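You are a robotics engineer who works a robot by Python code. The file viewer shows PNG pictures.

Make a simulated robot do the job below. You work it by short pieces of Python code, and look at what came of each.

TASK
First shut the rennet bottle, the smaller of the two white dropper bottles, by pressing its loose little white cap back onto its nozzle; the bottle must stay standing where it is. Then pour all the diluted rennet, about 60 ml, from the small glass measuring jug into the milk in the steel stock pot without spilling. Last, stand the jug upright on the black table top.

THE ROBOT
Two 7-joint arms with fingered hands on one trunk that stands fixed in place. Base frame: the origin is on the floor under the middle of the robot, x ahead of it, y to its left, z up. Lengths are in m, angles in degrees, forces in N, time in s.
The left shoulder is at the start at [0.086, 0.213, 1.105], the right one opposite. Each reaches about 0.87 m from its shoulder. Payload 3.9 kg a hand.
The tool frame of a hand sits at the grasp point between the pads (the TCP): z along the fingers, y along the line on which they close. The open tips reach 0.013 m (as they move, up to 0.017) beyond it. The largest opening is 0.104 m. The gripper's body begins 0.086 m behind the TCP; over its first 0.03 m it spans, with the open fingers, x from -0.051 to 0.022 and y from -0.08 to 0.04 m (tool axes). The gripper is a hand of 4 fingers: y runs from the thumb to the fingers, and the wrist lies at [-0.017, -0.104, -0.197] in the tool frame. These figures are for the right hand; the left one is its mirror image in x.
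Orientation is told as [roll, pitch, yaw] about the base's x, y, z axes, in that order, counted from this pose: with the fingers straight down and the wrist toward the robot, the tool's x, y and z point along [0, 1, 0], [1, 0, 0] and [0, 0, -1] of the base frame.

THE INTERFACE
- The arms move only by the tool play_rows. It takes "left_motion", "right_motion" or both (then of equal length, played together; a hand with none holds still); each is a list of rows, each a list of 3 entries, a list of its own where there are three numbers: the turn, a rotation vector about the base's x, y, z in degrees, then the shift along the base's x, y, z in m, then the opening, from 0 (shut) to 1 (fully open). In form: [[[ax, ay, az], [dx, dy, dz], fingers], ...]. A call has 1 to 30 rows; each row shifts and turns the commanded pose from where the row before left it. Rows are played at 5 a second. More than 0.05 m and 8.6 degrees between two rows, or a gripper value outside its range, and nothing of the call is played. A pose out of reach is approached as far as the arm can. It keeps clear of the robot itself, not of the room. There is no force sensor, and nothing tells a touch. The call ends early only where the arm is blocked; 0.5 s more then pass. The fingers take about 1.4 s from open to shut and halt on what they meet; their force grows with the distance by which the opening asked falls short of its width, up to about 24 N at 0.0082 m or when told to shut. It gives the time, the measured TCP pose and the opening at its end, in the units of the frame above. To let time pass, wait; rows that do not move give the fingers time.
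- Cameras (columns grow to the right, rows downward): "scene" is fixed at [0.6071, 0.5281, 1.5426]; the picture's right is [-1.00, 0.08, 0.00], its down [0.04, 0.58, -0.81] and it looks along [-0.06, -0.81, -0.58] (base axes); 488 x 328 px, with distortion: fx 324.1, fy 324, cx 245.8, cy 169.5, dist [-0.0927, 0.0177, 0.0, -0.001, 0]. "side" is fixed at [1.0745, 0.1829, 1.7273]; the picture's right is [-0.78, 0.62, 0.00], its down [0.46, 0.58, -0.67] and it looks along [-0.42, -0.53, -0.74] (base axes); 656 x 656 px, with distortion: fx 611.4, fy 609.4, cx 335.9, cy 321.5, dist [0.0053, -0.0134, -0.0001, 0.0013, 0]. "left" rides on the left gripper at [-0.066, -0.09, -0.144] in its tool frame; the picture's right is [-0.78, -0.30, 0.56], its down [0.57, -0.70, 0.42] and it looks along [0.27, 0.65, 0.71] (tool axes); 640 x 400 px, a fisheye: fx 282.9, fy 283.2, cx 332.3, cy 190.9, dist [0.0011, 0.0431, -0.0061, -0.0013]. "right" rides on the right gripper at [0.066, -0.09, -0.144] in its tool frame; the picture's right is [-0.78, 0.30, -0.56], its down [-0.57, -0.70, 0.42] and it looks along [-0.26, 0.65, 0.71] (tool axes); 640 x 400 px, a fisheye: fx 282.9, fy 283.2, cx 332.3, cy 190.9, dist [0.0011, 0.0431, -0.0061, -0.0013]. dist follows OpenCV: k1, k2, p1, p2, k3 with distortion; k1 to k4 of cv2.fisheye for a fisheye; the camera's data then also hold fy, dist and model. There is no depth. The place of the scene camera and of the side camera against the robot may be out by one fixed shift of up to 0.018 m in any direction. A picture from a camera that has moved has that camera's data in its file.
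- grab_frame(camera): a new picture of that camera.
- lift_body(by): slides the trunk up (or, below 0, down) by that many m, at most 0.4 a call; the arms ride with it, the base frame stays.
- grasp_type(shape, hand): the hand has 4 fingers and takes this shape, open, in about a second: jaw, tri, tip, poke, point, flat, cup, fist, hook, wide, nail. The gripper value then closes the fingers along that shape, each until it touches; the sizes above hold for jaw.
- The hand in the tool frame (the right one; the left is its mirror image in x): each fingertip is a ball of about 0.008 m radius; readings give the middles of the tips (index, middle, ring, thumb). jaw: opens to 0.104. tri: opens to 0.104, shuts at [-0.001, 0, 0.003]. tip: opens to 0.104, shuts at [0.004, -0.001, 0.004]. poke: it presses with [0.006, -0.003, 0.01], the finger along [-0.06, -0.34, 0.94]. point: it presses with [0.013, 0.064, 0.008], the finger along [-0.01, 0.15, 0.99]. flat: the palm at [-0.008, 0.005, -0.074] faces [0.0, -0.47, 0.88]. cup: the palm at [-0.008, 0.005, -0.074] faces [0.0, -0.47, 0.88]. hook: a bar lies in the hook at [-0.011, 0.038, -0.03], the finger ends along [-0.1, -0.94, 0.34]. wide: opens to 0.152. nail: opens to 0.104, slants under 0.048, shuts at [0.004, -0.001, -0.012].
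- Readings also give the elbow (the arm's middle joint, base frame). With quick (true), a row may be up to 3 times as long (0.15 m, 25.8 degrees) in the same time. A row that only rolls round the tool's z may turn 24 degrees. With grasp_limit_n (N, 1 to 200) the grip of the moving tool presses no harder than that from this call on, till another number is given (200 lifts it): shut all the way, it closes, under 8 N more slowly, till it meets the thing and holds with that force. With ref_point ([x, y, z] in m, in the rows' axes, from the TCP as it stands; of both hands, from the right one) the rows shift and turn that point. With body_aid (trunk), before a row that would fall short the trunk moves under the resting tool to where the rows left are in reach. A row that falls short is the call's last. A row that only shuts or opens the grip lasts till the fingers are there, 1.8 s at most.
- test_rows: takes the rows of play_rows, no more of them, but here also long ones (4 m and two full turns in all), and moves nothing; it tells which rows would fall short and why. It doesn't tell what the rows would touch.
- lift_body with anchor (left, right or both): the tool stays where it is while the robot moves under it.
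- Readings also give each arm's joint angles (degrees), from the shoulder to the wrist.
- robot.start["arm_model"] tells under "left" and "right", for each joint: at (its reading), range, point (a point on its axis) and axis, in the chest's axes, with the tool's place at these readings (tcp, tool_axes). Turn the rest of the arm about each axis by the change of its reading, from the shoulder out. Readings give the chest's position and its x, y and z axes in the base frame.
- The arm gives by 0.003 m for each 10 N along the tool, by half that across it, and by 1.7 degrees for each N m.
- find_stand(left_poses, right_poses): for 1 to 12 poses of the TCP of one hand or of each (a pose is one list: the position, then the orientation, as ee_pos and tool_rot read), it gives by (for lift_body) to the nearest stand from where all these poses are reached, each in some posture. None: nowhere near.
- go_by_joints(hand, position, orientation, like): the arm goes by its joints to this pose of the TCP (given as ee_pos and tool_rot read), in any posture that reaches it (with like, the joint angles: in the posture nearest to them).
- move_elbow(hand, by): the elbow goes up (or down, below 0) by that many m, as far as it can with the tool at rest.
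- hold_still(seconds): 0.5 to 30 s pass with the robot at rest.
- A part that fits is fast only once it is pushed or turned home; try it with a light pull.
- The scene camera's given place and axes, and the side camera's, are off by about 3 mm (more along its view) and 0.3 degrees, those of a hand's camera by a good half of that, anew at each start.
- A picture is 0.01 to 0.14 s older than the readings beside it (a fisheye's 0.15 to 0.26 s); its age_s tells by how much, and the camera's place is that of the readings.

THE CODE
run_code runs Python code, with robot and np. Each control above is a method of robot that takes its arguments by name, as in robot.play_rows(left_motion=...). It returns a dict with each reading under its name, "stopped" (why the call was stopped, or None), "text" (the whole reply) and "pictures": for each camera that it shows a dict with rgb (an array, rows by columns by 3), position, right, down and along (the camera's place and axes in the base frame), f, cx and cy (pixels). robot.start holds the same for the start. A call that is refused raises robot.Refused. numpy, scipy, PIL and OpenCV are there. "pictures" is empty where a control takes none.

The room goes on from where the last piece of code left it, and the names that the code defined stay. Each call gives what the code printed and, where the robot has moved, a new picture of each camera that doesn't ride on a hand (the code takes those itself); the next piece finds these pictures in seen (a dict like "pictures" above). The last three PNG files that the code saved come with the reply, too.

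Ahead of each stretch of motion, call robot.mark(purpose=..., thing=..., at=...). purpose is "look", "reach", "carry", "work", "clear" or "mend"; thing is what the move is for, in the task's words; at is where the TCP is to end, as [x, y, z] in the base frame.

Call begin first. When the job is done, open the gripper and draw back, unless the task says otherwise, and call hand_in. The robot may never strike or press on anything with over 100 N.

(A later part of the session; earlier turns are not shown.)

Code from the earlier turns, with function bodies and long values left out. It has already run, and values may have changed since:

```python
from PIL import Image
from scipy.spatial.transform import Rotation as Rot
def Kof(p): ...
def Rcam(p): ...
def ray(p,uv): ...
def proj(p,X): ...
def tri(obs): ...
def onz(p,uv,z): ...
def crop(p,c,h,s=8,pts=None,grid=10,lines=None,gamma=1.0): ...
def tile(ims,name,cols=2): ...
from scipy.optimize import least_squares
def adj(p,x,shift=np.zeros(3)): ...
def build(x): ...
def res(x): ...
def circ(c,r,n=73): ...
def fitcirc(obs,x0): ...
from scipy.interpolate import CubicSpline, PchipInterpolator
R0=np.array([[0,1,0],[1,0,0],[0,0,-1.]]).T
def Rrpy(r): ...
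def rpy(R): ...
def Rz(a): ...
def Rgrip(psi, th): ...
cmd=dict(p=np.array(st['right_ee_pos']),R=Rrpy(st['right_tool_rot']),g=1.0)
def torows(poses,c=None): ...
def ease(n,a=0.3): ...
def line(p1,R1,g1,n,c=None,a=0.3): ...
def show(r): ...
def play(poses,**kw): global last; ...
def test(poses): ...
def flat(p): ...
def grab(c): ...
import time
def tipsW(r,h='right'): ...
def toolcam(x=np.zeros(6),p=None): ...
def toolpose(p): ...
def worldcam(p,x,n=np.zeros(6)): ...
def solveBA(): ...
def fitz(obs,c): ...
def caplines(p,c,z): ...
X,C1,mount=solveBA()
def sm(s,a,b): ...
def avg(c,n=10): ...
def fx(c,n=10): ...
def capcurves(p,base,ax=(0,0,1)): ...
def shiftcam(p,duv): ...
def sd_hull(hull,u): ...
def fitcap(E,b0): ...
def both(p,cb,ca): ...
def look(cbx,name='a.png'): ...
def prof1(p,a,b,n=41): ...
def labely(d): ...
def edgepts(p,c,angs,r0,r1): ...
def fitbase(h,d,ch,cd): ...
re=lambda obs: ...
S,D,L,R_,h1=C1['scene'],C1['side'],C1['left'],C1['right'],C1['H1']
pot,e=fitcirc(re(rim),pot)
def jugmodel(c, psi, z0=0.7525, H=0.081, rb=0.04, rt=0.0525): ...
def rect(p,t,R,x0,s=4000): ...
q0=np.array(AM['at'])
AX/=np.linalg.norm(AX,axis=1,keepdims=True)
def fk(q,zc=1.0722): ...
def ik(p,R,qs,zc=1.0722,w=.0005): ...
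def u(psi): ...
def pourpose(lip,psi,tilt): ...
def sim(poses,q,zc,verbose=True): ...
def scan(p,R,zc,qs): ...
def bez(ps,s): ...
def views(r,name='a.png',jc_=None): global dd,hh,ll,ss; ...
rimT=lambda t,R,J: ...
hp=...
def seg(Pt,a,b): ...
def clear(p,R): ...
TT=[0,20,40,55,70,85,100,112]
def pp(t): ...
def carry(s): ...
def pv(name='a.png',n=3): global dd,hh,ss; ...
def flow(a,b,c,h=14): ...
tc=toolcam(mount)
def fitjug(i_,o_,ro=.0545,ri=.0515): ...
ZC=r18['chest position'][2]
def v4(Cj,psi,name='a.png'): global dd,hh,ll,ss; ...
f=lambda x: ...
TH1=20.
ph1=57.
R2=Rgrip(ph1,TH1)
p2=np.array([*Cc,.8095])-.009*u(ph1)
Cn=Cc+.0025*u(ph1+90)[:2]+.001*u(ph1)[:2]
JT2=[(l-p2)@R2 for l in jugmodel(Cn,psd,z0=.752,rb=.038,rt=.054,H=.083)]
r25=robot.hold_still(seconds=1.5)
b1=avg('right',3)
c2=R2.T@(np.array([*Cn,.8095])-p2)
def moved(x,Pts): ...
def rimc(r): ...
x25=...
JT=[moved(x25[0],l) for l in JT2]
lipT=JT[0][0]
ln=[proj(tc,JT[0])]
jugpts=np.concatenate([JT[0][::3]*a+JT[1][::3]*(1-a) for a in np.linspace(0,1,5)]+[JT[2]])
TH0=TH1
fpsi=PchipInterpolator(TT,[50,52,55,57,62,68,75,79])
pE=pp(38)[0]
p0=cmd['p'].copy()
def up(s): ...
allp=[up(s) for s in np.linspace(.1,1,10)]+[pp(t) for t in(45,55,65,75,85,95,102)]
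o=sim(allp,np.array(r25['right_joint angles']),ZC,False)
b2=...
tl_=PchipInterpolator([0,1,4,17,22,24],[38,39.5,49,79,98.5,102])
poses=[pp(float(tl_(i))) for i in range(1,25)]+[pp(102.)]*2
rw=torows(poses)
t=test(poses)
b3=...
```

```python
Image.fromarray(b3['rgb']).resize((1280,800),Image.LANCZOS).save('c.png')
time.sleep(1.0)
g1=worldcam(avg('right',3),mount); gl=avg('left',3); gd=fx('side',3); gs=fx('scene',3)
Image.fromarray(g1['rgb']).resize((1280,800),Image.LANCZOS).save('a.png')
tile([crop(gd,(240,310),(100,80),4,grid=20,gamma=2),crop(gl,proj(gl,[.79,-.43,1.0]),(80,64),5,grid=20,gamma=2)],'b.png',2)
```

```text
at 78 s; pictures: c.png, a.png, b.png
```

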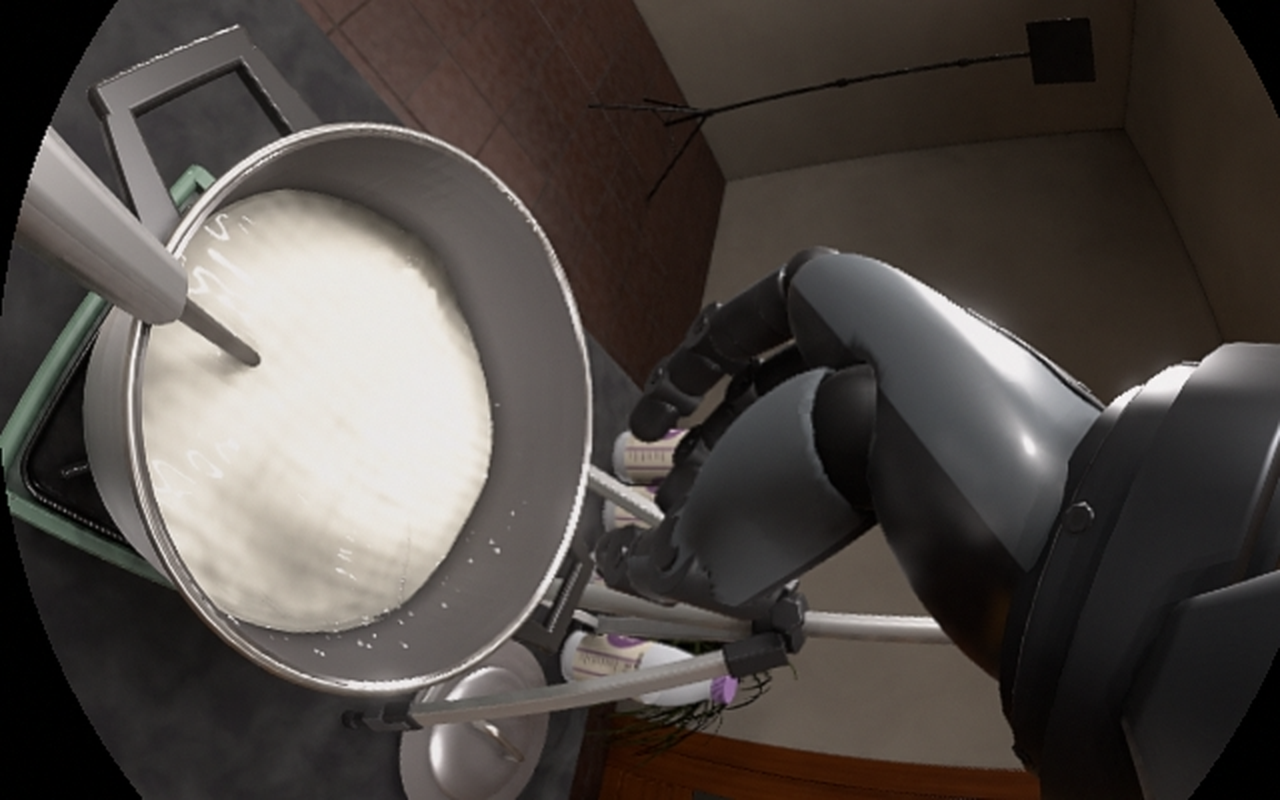

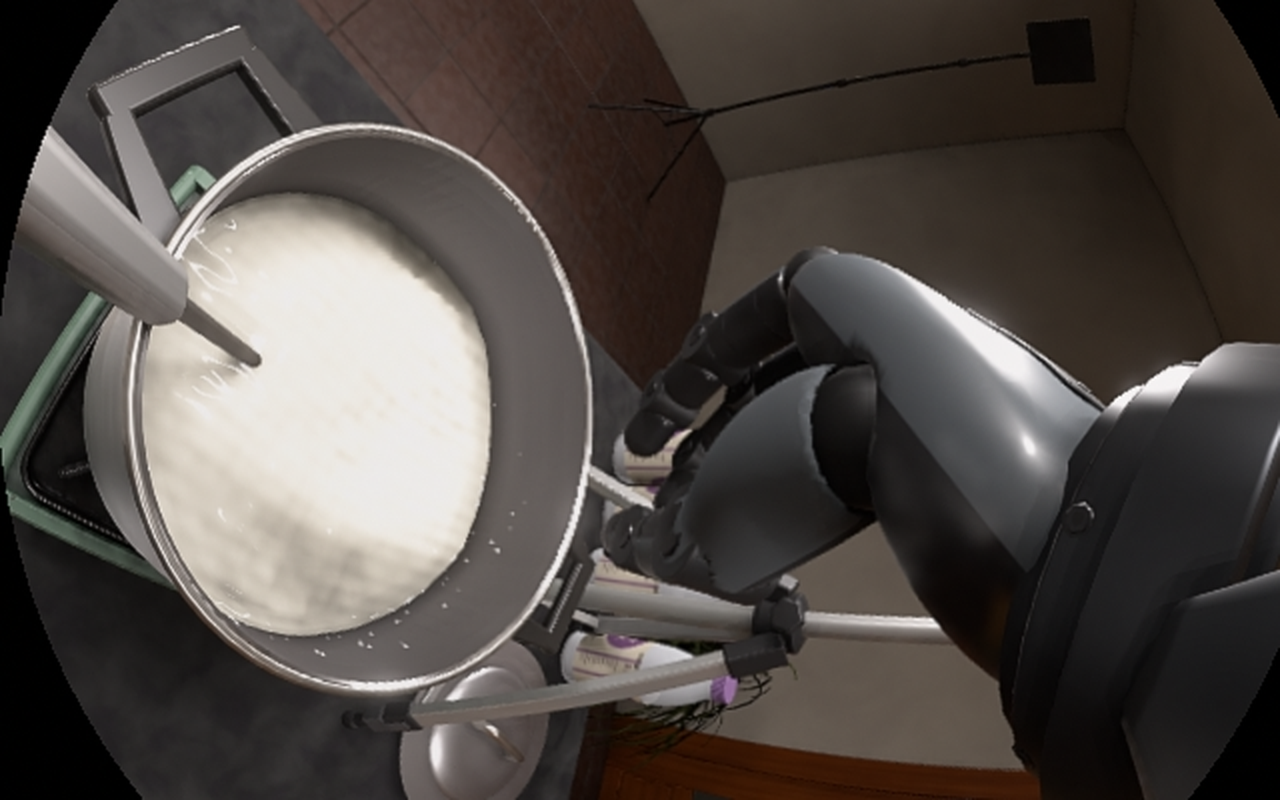

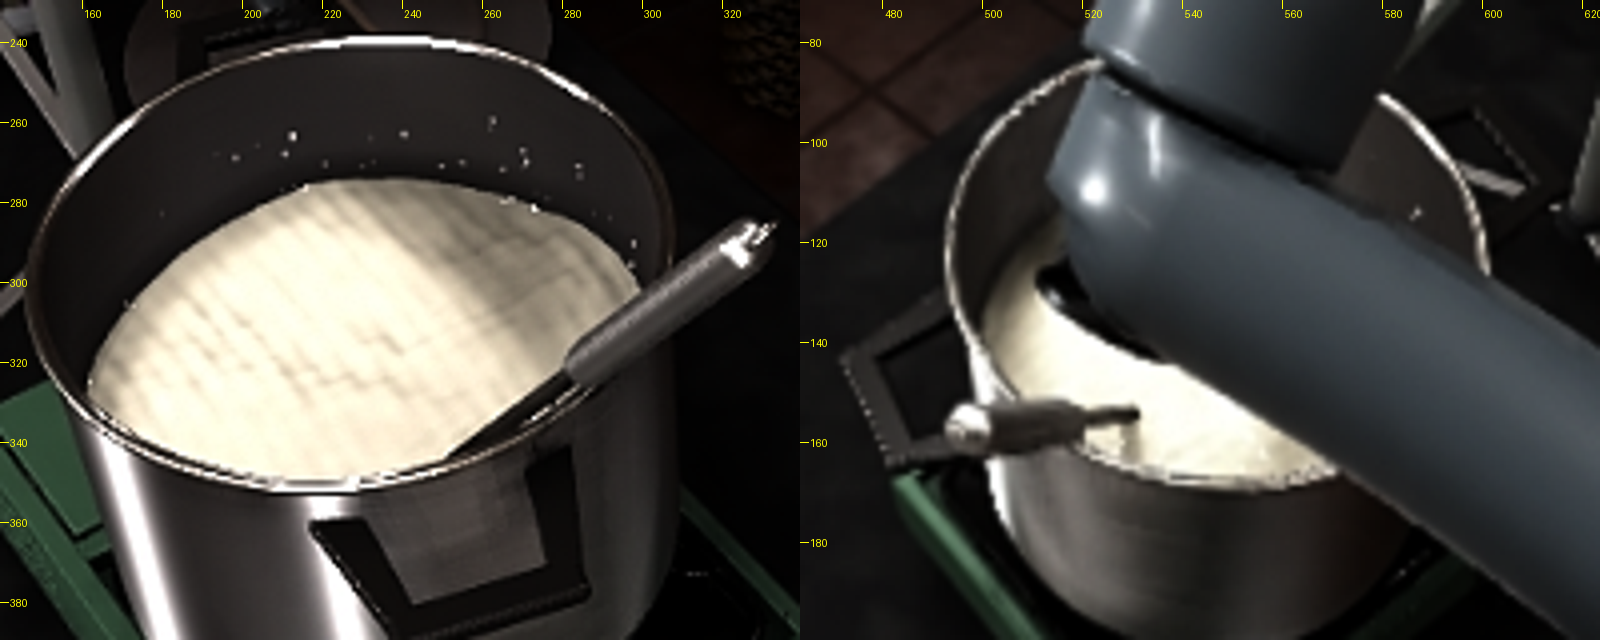

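```python
r28=robot.hold_still(seconds=6); show(r28)
g1=worldcam(avg('right',8),mount); gd=fx('side',8); gs=fx('scene',8)
def stretch(p,lo,hi):
    q=dict(p); q['rgb']=(np.clip((p['rgb'].astype(float)-lo)/(hi-lo),0,1)*255).astype(np.uint8); return q
tile([crop(stretch(g1,170,255),(165,205),(115,125),4,grid=20),crop(stretch(gd,200,256),(235,312),(80,50),6,grid=20)],'a.png',2)
crop(gd,(270,370),(190,150),4,grid=20,gamma=.6).save('b.png')
def fitz(obs,c,r):
    s=least_squares(lambda x:[np.linalg.norm(onz(p,uv,x[0])[:2]-c)-r for p,uv in obs],[.86]);return s.x,s.fun
print('pot bottom',fitz([(D,(232,419)),(D,(190,403)),(D,(280,409)),(S,(170,184.3)),(L,(552,174.5)),(R_,(285,207.5)),(R_,(240,160))],pot[:2],.119))
```

```text
t 84.1 stopped None pos [0.7653, -0.4523, 1.1596] rot [-32.1, 0.0, -14.3] w 0.0 cmd [ 0.7661 -0.4517  1.1603] [-32.      0.    -14.243]
 tips [[0.0073, 0.006, 0.004], [-0.0115, 0.0039, 0.0026], [-0.0302, 0.0036, 0.0002], [-0.0021, -0.0012, 0.001]] 
 q [79.5, 49.4, -59.1, 49.4, 40.5, -77.8, 20.0] elbow [0.3482, -0.3534, 1.2472] chest [-0.0001, -0.0004, 1.2225]
pot bottom (array([0.8729]), array([-0.0019, -0.0043,  0.0035,  0.0014,  0.0001, -0.0009, -0.0025]))
at 84 s; pictures: scene, side, a.png, b.png
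```

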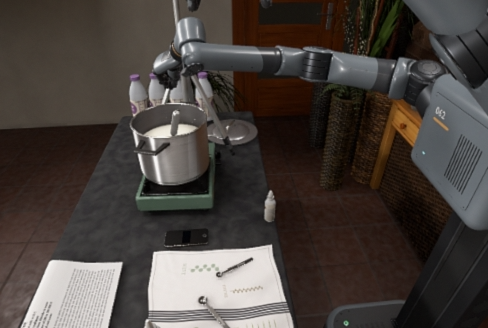

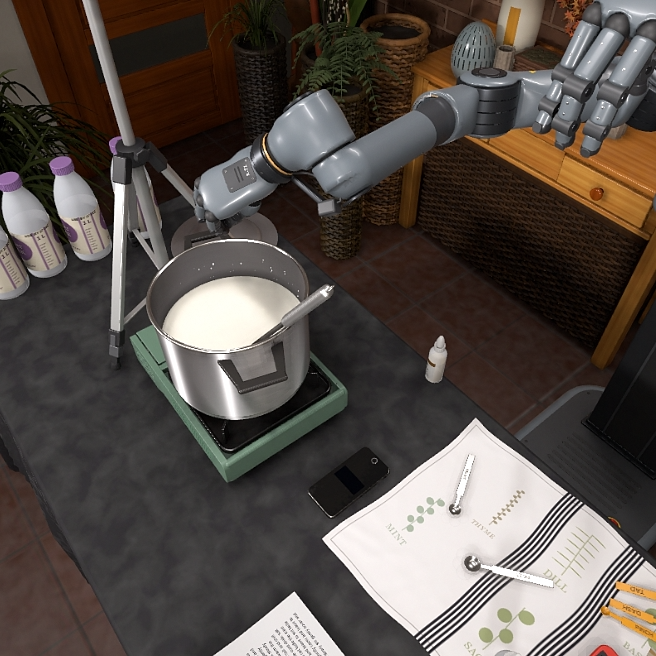

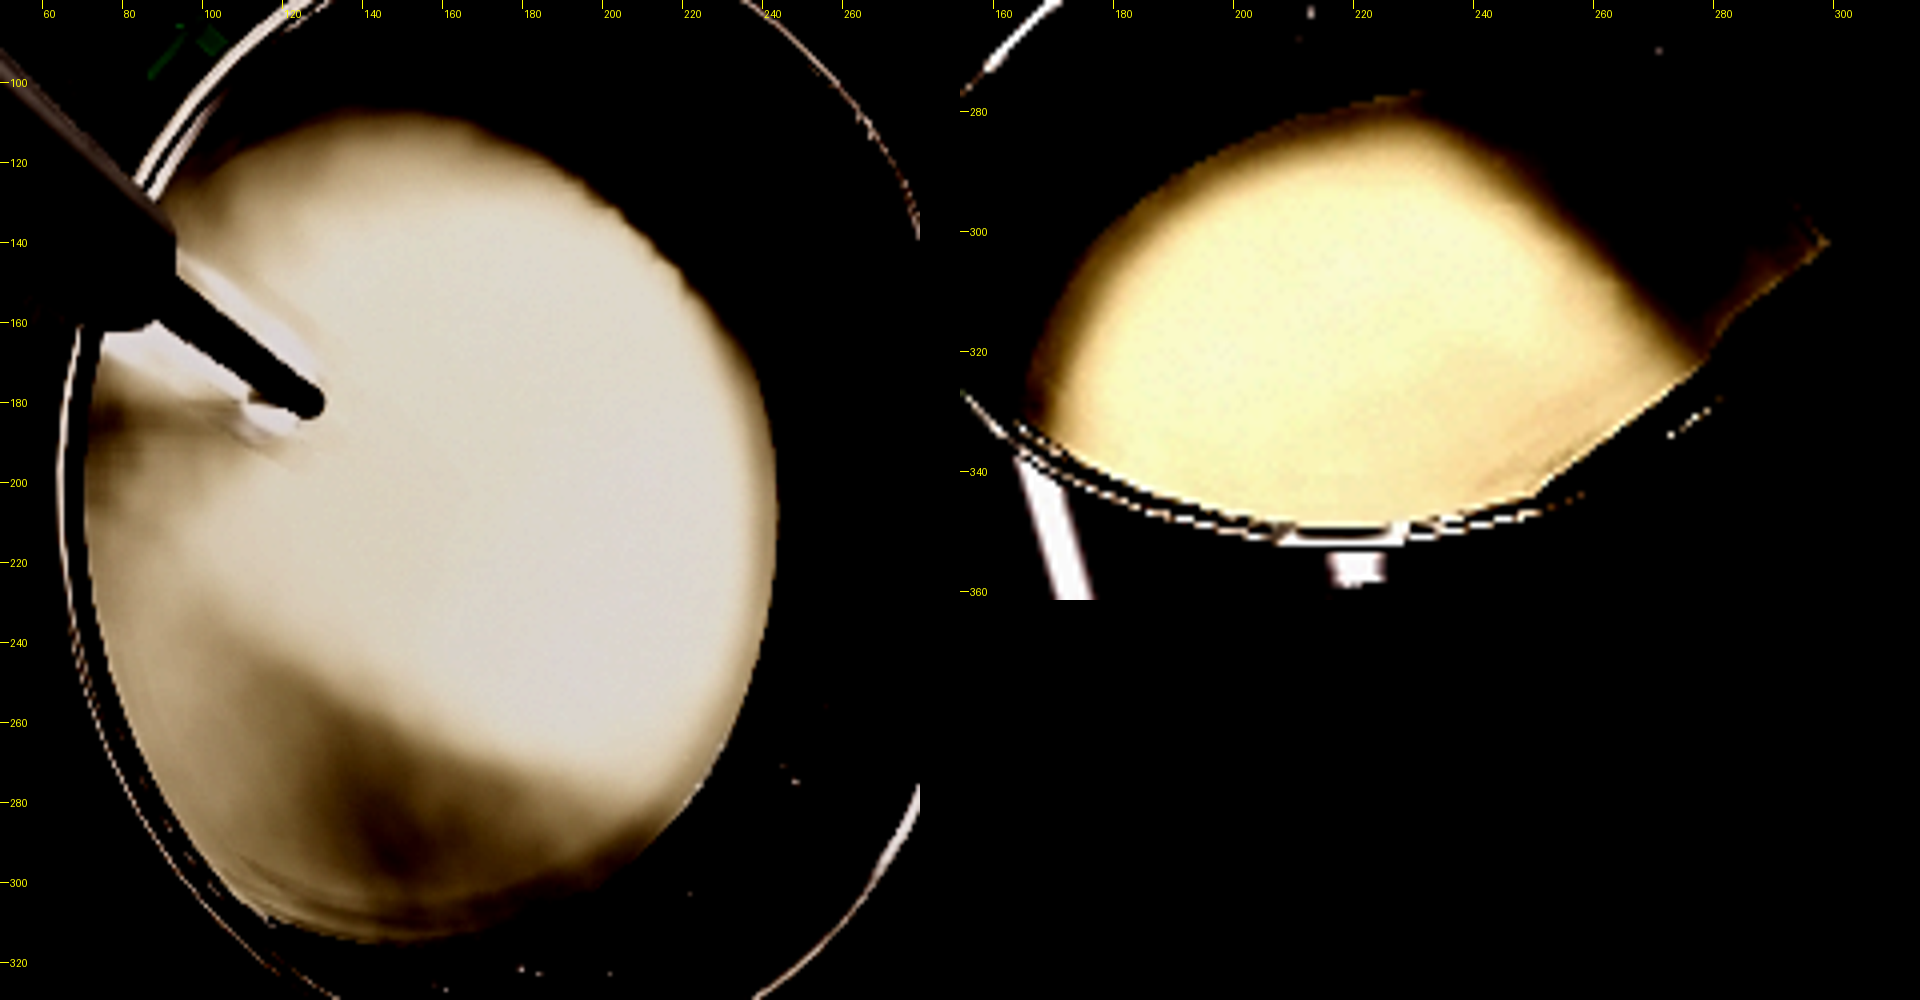

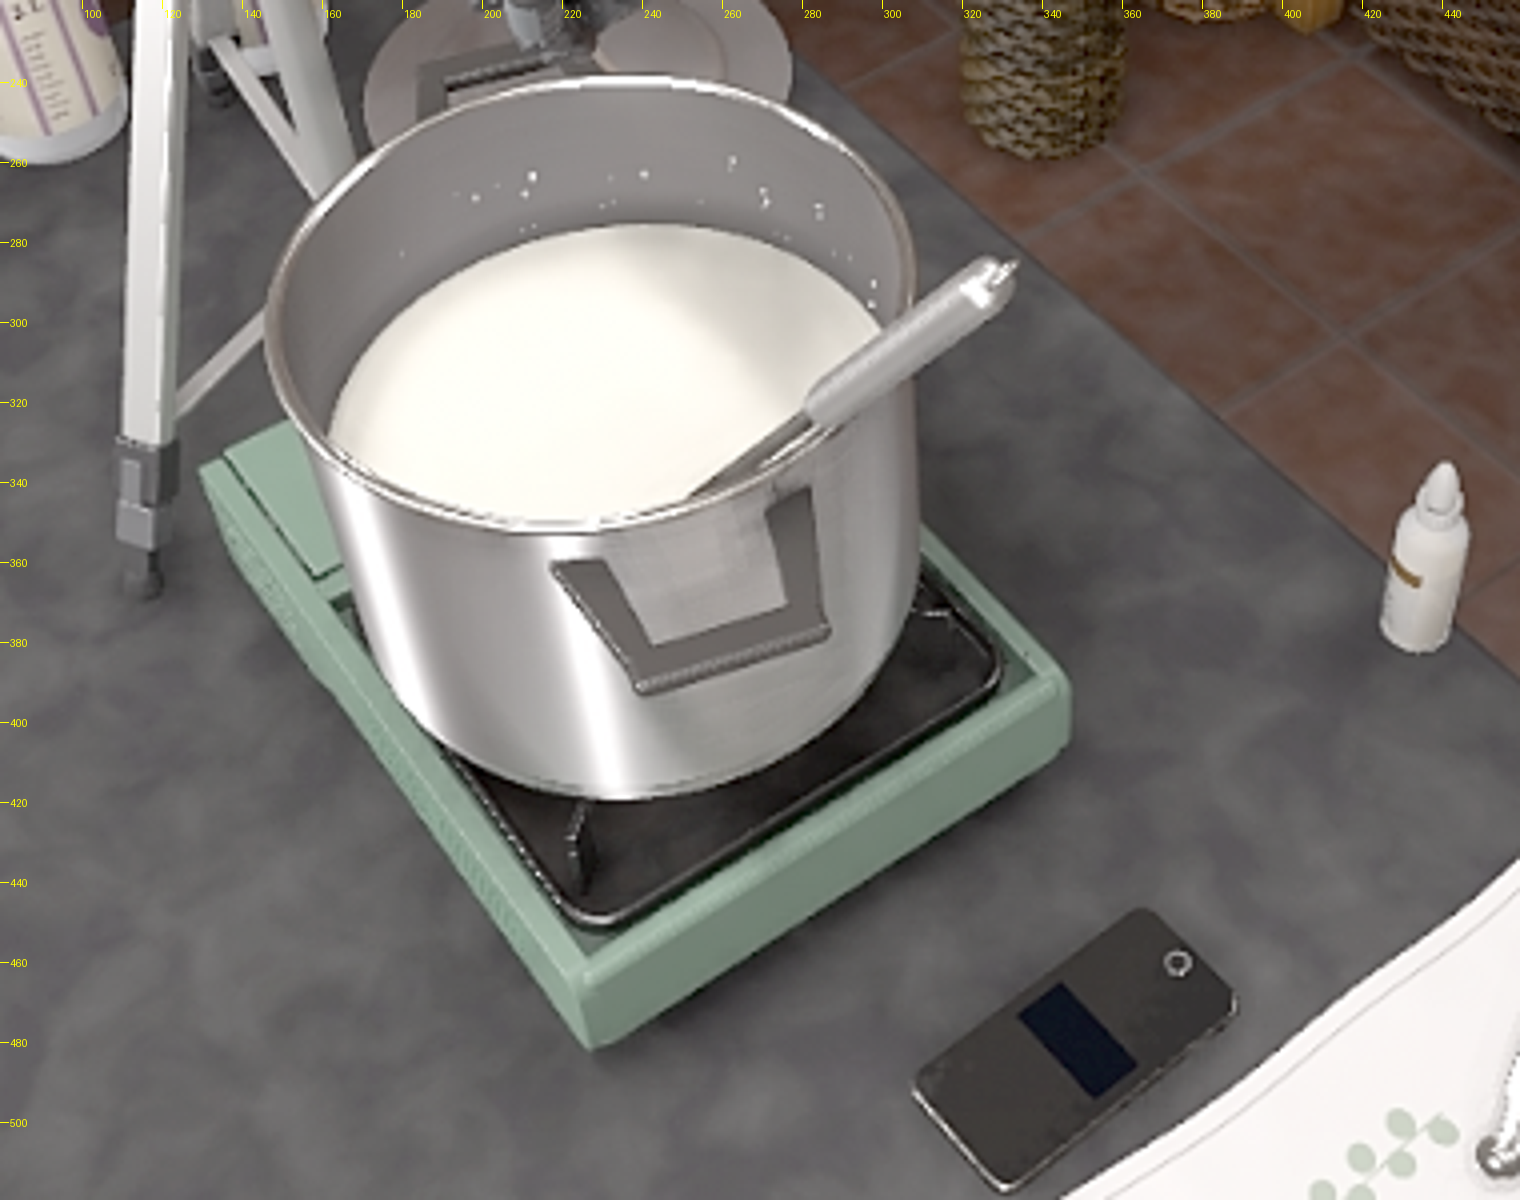

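```python
tile([crop(g1,(165,205),(150,160),3,grid=20,gamma=.8),crop(gs,(172,150),(50,53),9,grid=10,gamma=.6)],'a.png',2)
tile([crop(R_,(265,185),(60,50),8,grid=10,gamma=.5),crop(L,(545,170),(60,50),8,grid=10,gamma=.5)],'b.png',2)
rimE=[(g1,q) for q in[(183,62),(296,200),(183,346),(63,205),(260,97),(265,305),(100,303),(95,110)]]+[(gd,q) for q in[(146,302),(235,238.5),(308.5,290),(218,352.5)]]
pot2,e=fitcirc(rimE,pot);print(pot2,e)
mE=[(g1,q) for q in edgepts(g1,(160,205),range(-100,111,15),60,125)]+[(gd,q) for q in edgepts(gd,(233,320),range(-170,-30,15),35,74)]
m,e=fitcirc(mE,[.79,-.43,.96,.116]);print(m,e)
print(fitz(mE,pot2[:2],.1165))
```

```text
[ 0.7922 -0.4327  1.0511  0.1238] [-0.0019  0.0009  0.0007 -0.0002  0.0029  0.0003 -0.0002 -0.0025 -0.002  -0.002   0.0025  0.0016]
[ 0.7869 -0.4329  0.9739  0.1156] [ 0.0031  0.0028  0.0034 -0.0158  0.0014  0.0016  0.0011  0.0005 -0.0003 -0.0005 -0.0015 -0.0017 -0.0016 -0.0016  0.0107  0.0009 -0.0022 -0.0035
 -0.0053  0.0381 -0.0064 -0.0061 -0.0065 -0.0057 -0.0051]
(array([0.973]), array([-0.0011, -0.0023, -0.0022, -0.0214, -0.0037, -0.0027, -0.0022, -0.0016, -0.0011,  0.0001,  0.0005,  0.0016,  0.0026,  0.0029,  0.0153,
       -0.0025, -0.004 , -0.0039, -0.0045,  0.0399, -0.0037, -0.0027, -0.0023, -0.001 , -0.0001]))
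at 84 s; pictures: a.png, b.png
```

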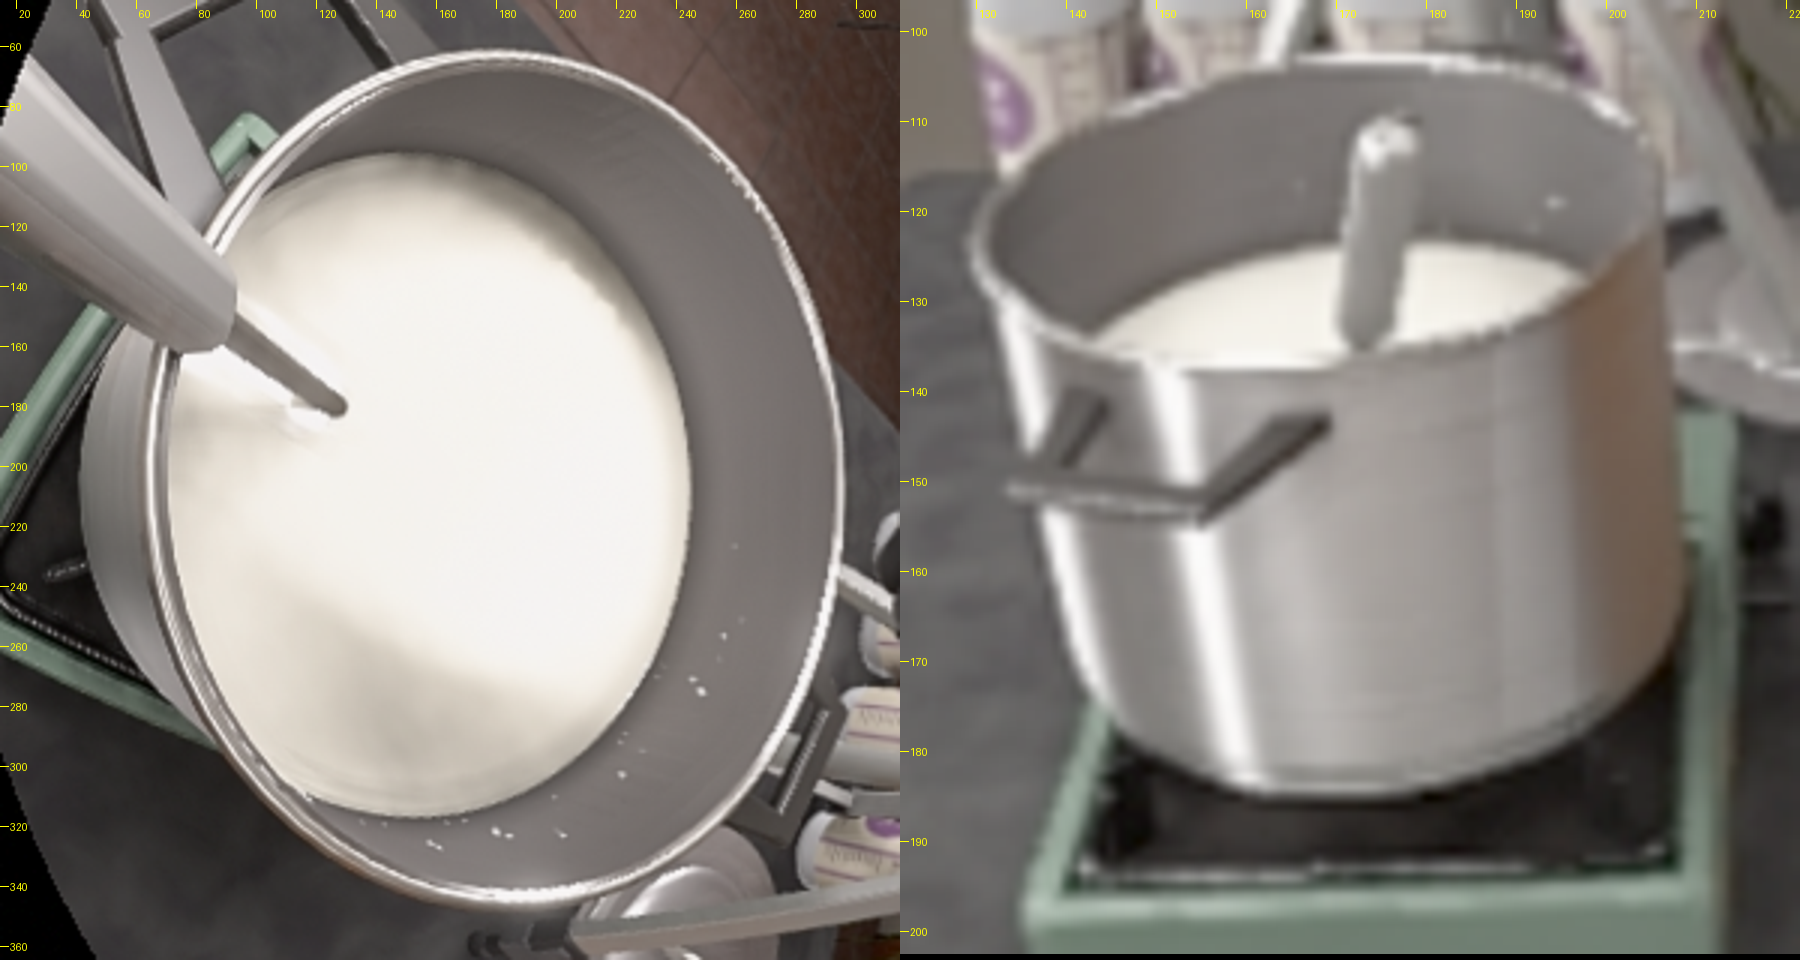

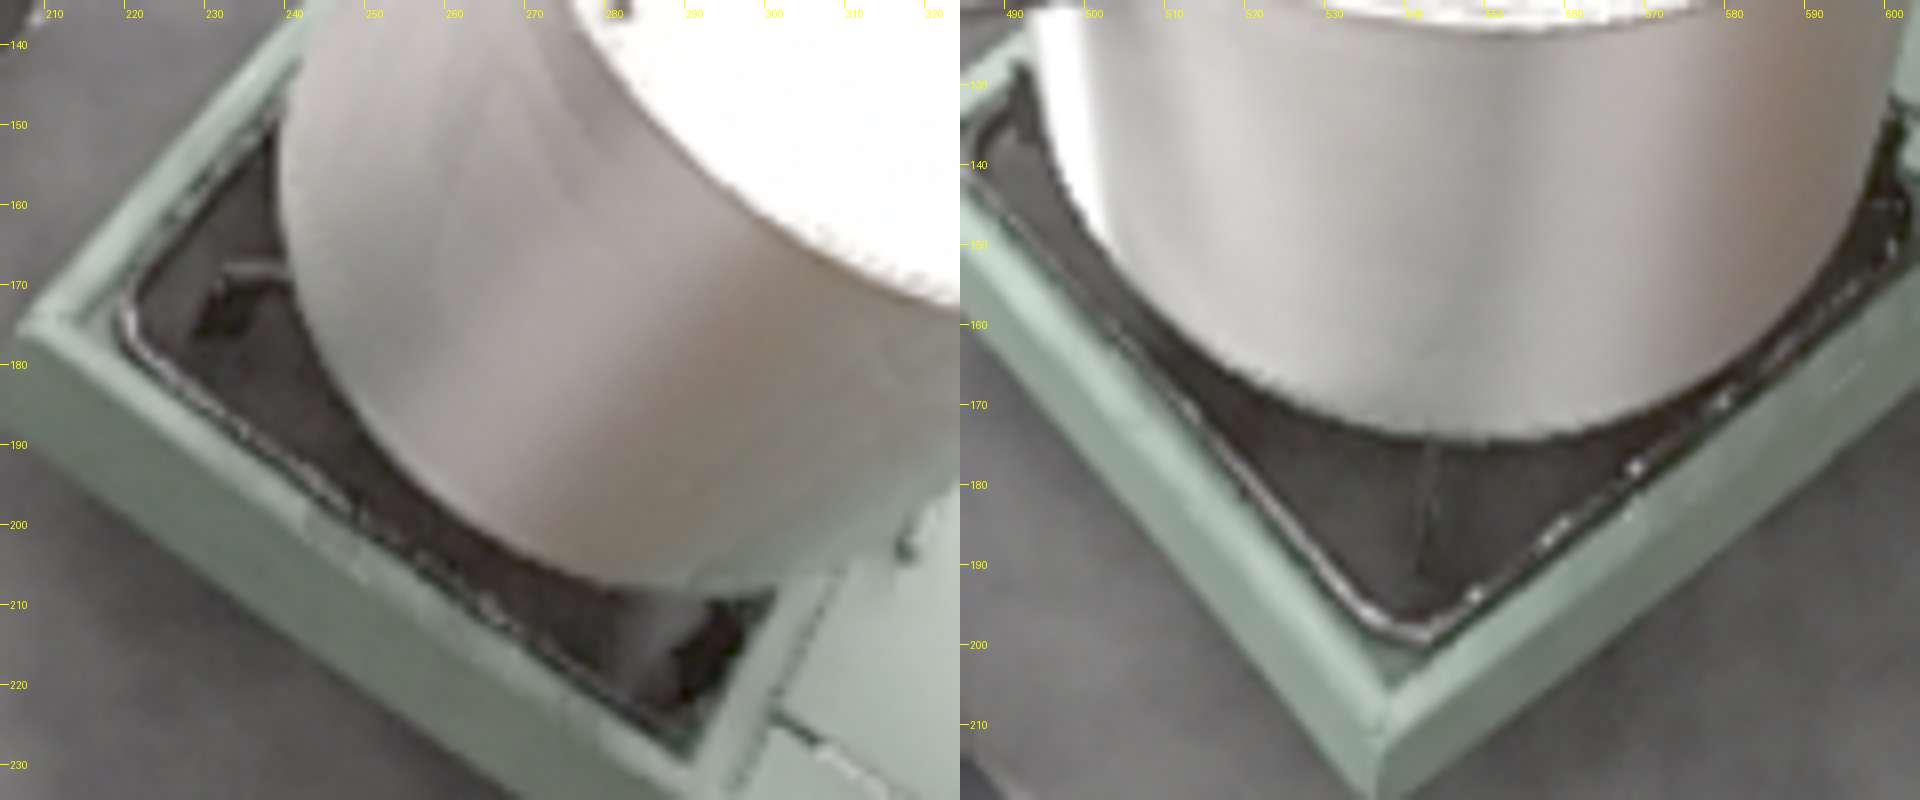

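```python
lad1=tri([(gd,(326,291)),(gs,(175.3,112.3))])[0]; l2=tri([(gd,(283,321)),(g1,(85,152)),(gs,(173,134))]); lad2=l2[0]; lad3=onz(g1,(126,179),.971)
print(lad1,l2,lad3); lv=(lad1-lad3)/np.linalg.norm(lad1-lad3); print(lv,'shaft at floor',lad3-lv*(.971-.885)/lv[2])
print('trivet',tri([(R_,(233,167.7)),(D,(317,372))]))
PC=np.array([.7915,-.4315]); RIN,ROUT,ZRIM=.117,.1245,1.054
def handsph(w,shape='jaw'):
    # spheres (x,y,z,r) in the tool frame; w = half distance of the tip middles
    S_=[]
    def chain(x,pts,rs):
        for (a,b),(ra,rb) in zip(zip(pts,pts[1:]),zip(rs,rs[1:])):
            for s in np.linspace(0,1,4): S_.append((x,*(np.array(a)*(1-s)+np.array(b)*s),ra*(1-s)+rb*s))
    for x in(.012,-.011,-.036): chain(x,[(w,.003),(.018+.8*w,-.022),(.033+.55*w,-.042),(.03,-.078)],[.009,.011,.012,.013])
    chain(0,[(-w,.002),(-.016-.62*w,-.022),(-.024-.38*w,-.046),(-.03,-.085)],[.009,.011,.014,.016])
    n=len(S_)
    for x in(.008,-.015,-.036): chain(x,[(.022,-.083),(-.02,-.103),(-.055,-.12)],[.016,.018,.019])
    for a in np.linspace(0,2*np.pi,12,endpoint=False):
        for s in(.06,.085): S_.append((*(np.array([-.017,-.104,-.197])+s*np.array([0,.602,.7985])+.026*(np.cos(a)*np.array([1,0,0])+np.sin(a)*np.array([0,.7985,-.602]))),.012))
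    S_+=[(.068,-.094,-.149,.024),(.045,-.08,-.145,.012),(.066,-.108,-.168,.015),(-.017,-.104,-.197,.047),(-.017,-.083,-.169,.04)]
    return np.array(S_),n
def armsph(q,zc):
    p,R,pts=fk(q,zc); w=pts[5]; el=pts[3]
    R5=np.eye(3)
    for i in range(5): R5=R5@Rot.from_rotvec(AX[i]*np.radians(q[i]-q0[i])).as_matrix()
    a5=R5@AX[4]; f6=pts[4]+a5*((w-pts[4])@a5)
    return np.array([(*(f6*(1-s)+w*s),.045) for s in(0,.5)]+[(*(f6*(1-s)+pts[4]*s),.04+.008*s) for s in np.linspace(0,1,9)])
def potd(W):
    rr=np.linalg.norm(W[:,:2]-PC,axis=1); dr=np.abs(rr-(RIN+ROUT)/2)
    return np.hypot(dr,np.clip(W[:,2]-ZRIM+.004,0,None))-.004-W[:,3]
def ladd(W): return np.minimum(seg(W[:,:3],lad2,lad1+.015*lv)-.012,seg(W[:,:3],lad3-.1*lv,lad2)-.004)-W[:,3]
def chk(p,R,w,q,zc=None):
    zc=zc or ZC; q,e,a=ik(np.array(p),R,q,zc,w=.0002); S_,n=handsph(w); W=np.c_[p+S_[:,:3]@R.T,S_[:,3]]; A=armsph(q,zc)
    return dict(err=round(e,4),q=np.round(q).astype(int),fing=round(potd(W[:n]).min(),3),hand=round(potd(W[n:]).min(),3),arm=round(potd(A).min(),3),lad=round(min(ladd(W).min(),ladd(A).min()),3))
def Rl(yaw,lean,roll=0): return Rz(yaw)@Rot.from_euler('y',-lean,degrees=True).as_matrix()@Rot.from_euler('x',roll,degrees=True).as_matrix()@R0
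qn=np.array(r28['right_joint angles'])
for xy in[(.76,-.465),(.80,-.47)]:
  for yaw in(-15,0,15):
    for lean in(-10,-3,4,11):
        print(xy,yaw,lean,chk(np.array([*xy,.935]),Rl(yaw,lean),.012 if xy[0]>.79 else .045,qn))
```

```text
[ 0.738  -0.2514  1.1566] (array([ 0.7636, -0.3222,  1.0532]), [array([0.2, 0.7]), array([ 1.1, -0.6]), array([ 0.3, -0.2])]) [ 0.7877 -0.3783  0.971 ]
[-0.2161  0.5509  0.8061] shaft at floor [ 0.8108 -0.437   0.885 ]
trivet (array([ 0.6979, -0.3326,  0.8674]), [array([0.1, 0. ]), array([0.1, 0. ])])
(0.76, -0.465) -15 -10 {'err': np.float64(0.0051), 'q': array([ 73,  41, -75,  21,  89, -52,  10]), 'fing': np.float64(0.017), 'hand': np.float64(0.006), 'arm': np.float64(0.042), 'lad': np.float64(0.032)}
(0.76, -0.465) -15 -3 {'err': np.float64(0.0), 'q': array([ 59,  47, -46,  41,  59, -54,  20]), 'fing': np.float64(0.019), 'hand': np.float64(-0.006), 'arm': np.float64(0.027), 'lad': np.float64(0.035)}
(0.76, -0.465) -15 4 {'err': np.float64(0.0), 'q': array([ 52,  53, -45,  55,  52, -48,  30]), 'fing': np.float64(0.021), 'hand': np.float64(-0.017), 'arm': np.float64(0.019), 'lad': np.float64(0.038)}
(0.76, -0.465) -15 11 {'err': np.float64(0.0), 'q': array([ 46,  55, -44,  63,  43, -41,  39]), 'fing': np.float64(0.021), 'hand': np.float64(-0.019), 'arm': np.float64(0.023), 'lad': np.float64(0.042)}
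(0.76, -0.465) 0 -10 {'err': np.float64(0.0095), 'q': array([ 72,  42, -66,  21,  90, -53, -10]), 'fing': np.float64(0.025), 'hand': np.float64(0.005), 'arm': np.float64(0.048), 'lad': np.float64(0.022)}
(0.76, -0.465) 0 -3 {'err': np.float64(0.0), 'q': array([ 64,  43, -42,  28,  70, -53,  -9]), 'fing': np.float64(0.024), 'hand': np.float64(-0.009), 'arm': np.float64(0.04), 'lad': np.float64(0.025)}
(0.76, -0.465) 0 4 {'err': np.float64(0.0), 'q': array([ 53,  51, -40,  49,  67, -47,   2]), 'fing': np.float64(0.02), 'hand': np.float64(-0.02), 'arm': np.float64(0.03), 'lad': np.float64(0.029)}
(0.76, -0.465) 0 11 {'err': np.float64(0.0), 'q': array([ 47,  56, -41,  58,  64, -38,   8]), 'fing': np.float64(0.015), 'hand': np.float64(-0.021), 'arm': np.float64(0.028), 'lad': np.float64(0.032)}
(0.76, -0.465) 15 -10 {'err': np.float64(0.0156), 'q': array([ 71,  43, -58,  21,  91, -56, -28]), 'fing': np.float64(0.021), 'hand': np.float64(0.004), 'arm': np.float64(0.052), 'lad': np.float64(0.014)}
(0.76, -0.465) 15 -3 {'err': np.float64(0.0073), 'q': array([ 69,  43, -51,  21,  90, -54, -32]), 'fing': np.float64(0.02), 'hand': np.float64(-0.01), 'arm': np.float64(0.046), 'lad': np.float64(0.016)}
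(0.76, -0.465) 15 4 {'err': np.float64(0.0001), 'q': array([ 63,  44, -32,  26,  79, -53, -35]), 'fing': np.float64(0.016), 'hand': np.float64(-0.021), 'arm': np.float64(0.04), 'lad': np.float64(0.019)}
(0.76, -0.465) 15 11 {'err': np.float64(0.0), 'q': array([ 51,  49, -27,  44,  79, -48, -30]), 'fing': np.float64(0.011), 'hand': np.float64(-0.022), 'arm': np.float64(0.036), 'lad': np.float64(0.022)}
(0.8, -0.47) -15 -10 {'err': np.float64(0.0255), 'q': array([ 74,  40, -79,  21,  90, -46,  13]), 'fing': np.float64(0.009), 'hand': np.float64(0.011), 'arm': np.float64(0.034), 'lad': np.float64(0.033)}
(0.8, -0.47) -15 -3 {'err': np.float64(0.014), 'q': array([ 73,  40, -80,  21,  90, -41,  14]), 'fing': np.float64(0.012), 'hand': np.float64(0.017), 'arm': np.float64(0.025), 'lad': np.float64(0.034)}
(0.8, -0.47) -15 4 {'err': np.float64(0.0024), 'q': array([ 72,  40, -77,  21,  87, -37,  14]), 'fing': np.float64(0.015), 'hand': np.float64(0.009), 'arm': np.float64(0.014), 'lad': np.float64(0.035)}
(0.8, -0.47) -15 11 {'err': np.float64(0.0), 'q': array([ 57,  46, -48,  41,  50, -37,  27]), 'fing': np.float64(0.018), 'hand': np.float64(-0.009), 'arm': np.float64(-0.007), 'lad': np.float64(0.036)}
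(0.8, -0.47) 0 -10 {'err': np.float64(0.0295), 'q': array([ 73,  41, -70,  21,  90, -47,  -7]), 'fing': np.float64(0.012), 'hand': np.float64(0.014), 'arm': np.float64(0.043), 'lad': np.float64(0.03)}
(0.8, -0.47) 0 -3 {'err': np.float64(0.0193), 'q': array([ 71,  42, -66,  21,  90, -43,  -9]), 'fing': np.float64(0.015), 'hand': np.float64(0.014), 'arm': np.float64(0.036), 'lad': np.float64(0.031)}
(0.8, -0.47) 0 4 {'err': np.float64(0.0093), 'q': array([ 69,  42, -61,  21,  90, -39, -13]), 'fing': np.float64(0.018), 'hand': np.float64(0.002), 'arm': np.float64(0.027), 'lad': np.float64(0.032)}
(0.8, -0.47) 0 11 {'err': np.float64(0.0001), 'q': array([ 64,  41, -41,  24,  76, -37, -16]), 'fing': np.float64(0.02), 'hand': np.float64(-0.014), 'arm': np.float64(0.016), 'lad': np.float64(0.033)}
(0.8, -0.47) 15 -10 {'err': np.float64(0.0353), 'q': array([ 71,  42, -61,  21,  91, -50, -26]), 'fing': np.float64(0.017), 'hand': np.float64(0.017), 'arm': np.float64(0.048), 'lad': np.float64(0.028)}
(0.8, -0.47) 15 -3 {'err': np.float64(0.0271), 'q': array([ 70,  42, -55,  21,  91, -47, -30]), 'fing': np.float64(0.019), 'hand': np.float64(0.008), 'arm': np.float64(0.041), 'lad': np.float64(0.028)}
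(0.8, -0.47) 15 4 {'err': np.float64(0.0195), 'q': array([ 67,  43, -47,  21,  91, -44, -35]), 'fing': np.float64(0.022), 'hand': np.float64(-0.003), 'arm': np.float64(0.033), 'lad': np.float64(0.029)}
(0.8, -0.47) 15 11 {'err': np.float64(0.0128), 'q': array([ 65,  43, -38,  21,  91, -42, -42]), 'fing': np.float64(0.024), 'hand': np.float64(-0.014), 'arm': np.float64(0.026), 'lad': np.float64(0.03)}
at 84 s; pictures: none, as the robot has not moved
```

```python
def drawsph(p,W,c,h,s):
    Ls=[]
    for w in W:
        d_=w[:3]-p['position'];d_/=np.linalg.norm(d_);a=np.cross(d_,[0,0,1]);a/=np.linalg.norm(a);b=np.cross(d_,a);t=np.linspace(0,2*np.pi,25)
        Ls.append(proj(p,w[:3]+w[3]*(np.outer(np.cos(t),a)+np.outer(np.sin(t),b))))
    return crop(p,c,h,s,grid=20,gamma=.7,lines=Ls)
S_,n=handsph(.008); W=np.c_[cmd['p']+S_[:,:3]@cmd['R'].T,S_[:,3]]; A=armsph(qn,ZC)
sel=np.r_[W[-5:],A[:6]]
tile([drawsph(gd,sel,(305,160),(125,90),4),drawsph(gs,sel,(195,50),(62,45),8)],'a.png',1)
print('camera centre',cmd['R'].T@(tri([(gd,(327,207)),(gs,(186,72))])[0]-cmd['p']))
```

```text
camera centre [ 0.07   -0.1001 -0.1501]
at 84 s; pictures: a.png
```

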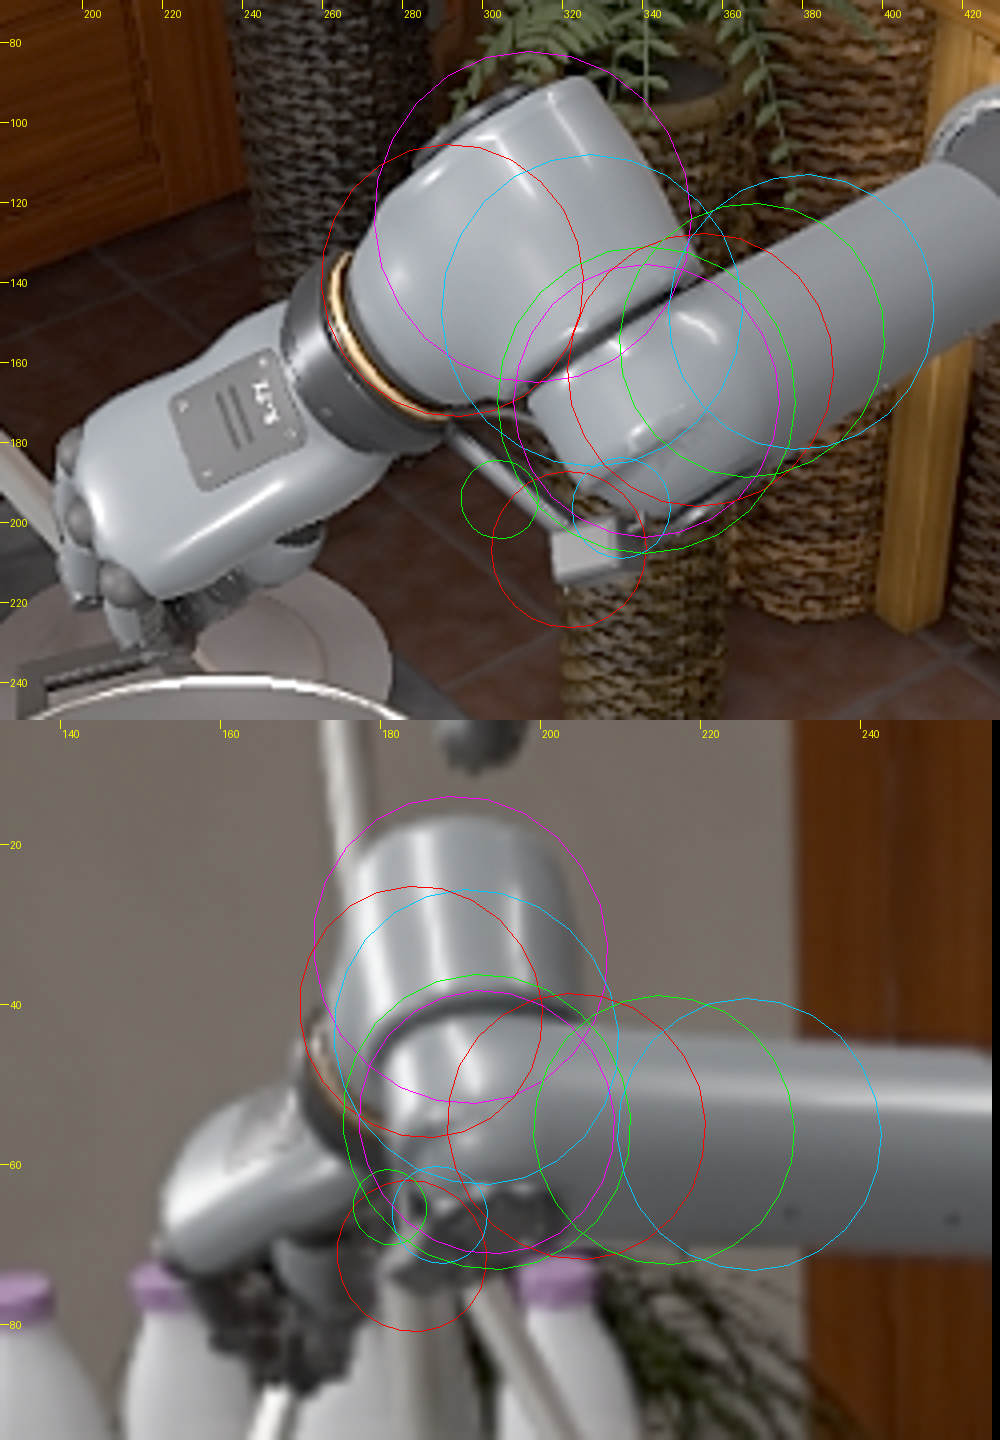

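```python
_hs=handsph
def handsph(w,shape='jaw'):
    S_,n=_hs(w); S_[-5]=(.070,-.099,-.151,.018); S_[-4]=(.045,-.085,-.152,.008); S_[-3]=(.062,-.108,-.168,.01); return S_,n
SH=np.array([.083,-.217,ZC+.02])
def quick(p,R,S_,n):
    W=np.c_[p+S_[:,:3]@R.T,S_[:,3]]; w=p+R@np.array([-.017,-.104,-.197])
    return min(potd(W).min(),ladd(W).min()),np.linalg.norm(w-SH)
def best(p,w,yaws=range(-50,41,10),maxr=.652):
    S_,n=handsph(w);out=[]
    for y in yaws:
        for l in range(-21,16,3):
            for r in range(-16,17,4):
                c,d_=quick(np.array(p),Rl(y,l,r),S_,n)
                if d_<maxr: out.append((min(c,.025)-.0002*abs(r)-.0001*abs(l)-.00005*abs(y),c,d_,y,l,r))
    return max(out) if out else None
print(np.linalg.norm(np.array([.8,-.47,.935])+Rl(0,11)@np.array([-.017,-.104,-.197])-SH),np.linalg.norm(np.array([.8,-.47,.935])+Rl(-15,4)@np.array([-.017,-.104,-.197])-SH))
for y_ in(-.41,-.44,-.47,-.495):
    for x_ in(.73,.76,.79,.82):
        b=best([x_,y_,.94],.02); print(x_,y_,None if b is None else (round(b[1],3),round(b[2],3),b[3:]))
```

```text
0.6509989442527233 0.6555448717455815
0.73 -0.41 (np.float64(0.016), np.float64(0.65), (-30, -21, 0))
0.76 -0.41 (np.float64(0.007), np.float64(0.651), (-50, -15, 4))
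0.79 -0.41 (np.float64(0.004), np.float64(0.627), (-20, 3, 0))
0.82 -0.41 (np.float64(-0.0), np.float64(0.651), (20, 6, -16))
0.73 -0.44 (np.float64(0.018), np.float64(0.652), (-20, -18, -8))
0.76 -0.44 (np.float64(0.019), np.float64(0.647), (-20, -9, -4))
0.79 -0.44 (np.float64(0.018), np.float64(0.645), (-20, 0, 0))
0.82 -0.44 (np.float64(0.01), np.float64(0.649), (-30, 6, 12))
0.73 -0.47 (np.float64(0.014), np.float64(0.65), (0, -18, -16))
0.76 -0.47 (np.float64(0.016), np.float64(0.65), (-30, -6, -8))
0.79 -0.47 (np.float64(0.013), np.float64(0.645), (-30, 3, 0))
0.82 -0.47 (np.float64(0.006), np.float64(0.65), (-20, 12, 0))
0.73 -0.495 (np.float64(0.002), np.float64(0.647), (10, -15, -16))
0.76 -0.495 (np.float64(0.004), np.float64(0.65), (-10, -6, -16))
0.79 -0.495 (np.float64(-0.001), np.float64(0.647), (-10, 6, -8))
0.82 -0.495 (np.float64(-0.004), np.float64(0.65), (-10, 15, -12))
at 84 s; pictures: none, as the robot has not moved
```

```python
Rp=Rl(-25,-7,-6); pP=np.array([.763,-.462,.988])
poses=line(pP,Rp,.06,12,c=dict(cmd,g=1.))
poses=[(p,R,max(.06,1-(i+1)/7)) for i,(p,R,g) in enumerate(poses)]
q=qn
for p,R,g in poses[1::2]+[(pP+[0,0,-.025],Rp,.06),(pP+[0,0,-.048],Rp,.06)]:
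    c=chk(p,R,.008+.052*g,q); q=c['q'].astype(float); print(np.round(p,3),{k:(float(v) if k!='q' else v) for k,v in c.items()})
print('open at depth',chk(pP+[0,0,-.048],Rp,.06,q))
t=test(poses+[(pP+[0,0,-.048],Rp,.06)])
```

```text
[ 0.766 -0.453  1.145] {'err': 0.0, 'q': array([ 79,  49, -58,  48,  42, -77,  21]), 'fing': 0.094, 'hand': 0.171, 'arm': 0.192, 'lad': 0.065}
[ 0.765 -0.455  1.111] {'err': 0.0, 'q': array([ 76,  48, -57,  47,  44, -75,  24]), 'fing': 0.074, 'hand': 0.149, 'arm': 0.168, 'lad': 0.055}
[ 0.765 -0.457  1.074] {'err': 0.0, 'q': array([ 73,  48, -55,  44,  46, -73,  26]), 'fing': 0.049, 'hand': 0.118, 'arm': 0.141, 'lad': 0.051}
[ 0.764 -0.459  1.038] {'err': 0.0, 'q': array([ 71,  46, -53,  40,  49, -70,  28]), 'fing': 0.036, 'hand': 0.08, 'arm': 0.114, 'lad': 0.049}
[ 0.763 -0.461  1.003] {'err': 0.0, 'q': array([ 70,  44, -52,  35,  52, -66,  28]), 'fing': 0.03, 'hand': 0.047, 'arm': 0.089, 'lad': 0.048}
[ 0.763 -0.462  0.988] {'err': 0.0, 'q': array([ 70,  42, -52,  31,  54, -64,  27]), 'fing': 0.027, 'hand': 0.035, 'arm': 0.078, 'lad': 0.048}
[ 0.763 -0.462  0.963] {'err': 0.0, 'q': array([ 70,  40, -53,  26,  55, -61,  26]), 'fing': 0.027, 'hand': 0.031, 'arm': 0.053, 'lad': 0.036}
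[ 0.763 -0.462  0.94 ] {'err': 0.0002, 'q': array([ 72,  37, -67,  20,  68, -55,  25]), 'fing': 0.027, 'hand': 0.019, 'arm': 0.031, 'lad': 0.027}
open at depth {'err': np.float64(0.0001), 'q': array([ 73,  38, -71,  20,  72, -55,  25]), 'fing': np.float64(0.013), 'hand': np.float64(0.019), 'arm': np.float64(0.031), 'lad': np.float64(0.027)}
every row is in reach
right fingertips at the last pose, as now bent (base frame): [[0.77, -0.458, 0.934], [0.761, -0.474, 0.937], [0.754, -0.491, 0.943], [0.761, -0.462, 0.939]]
at 84 s; pictures: scene, side
```

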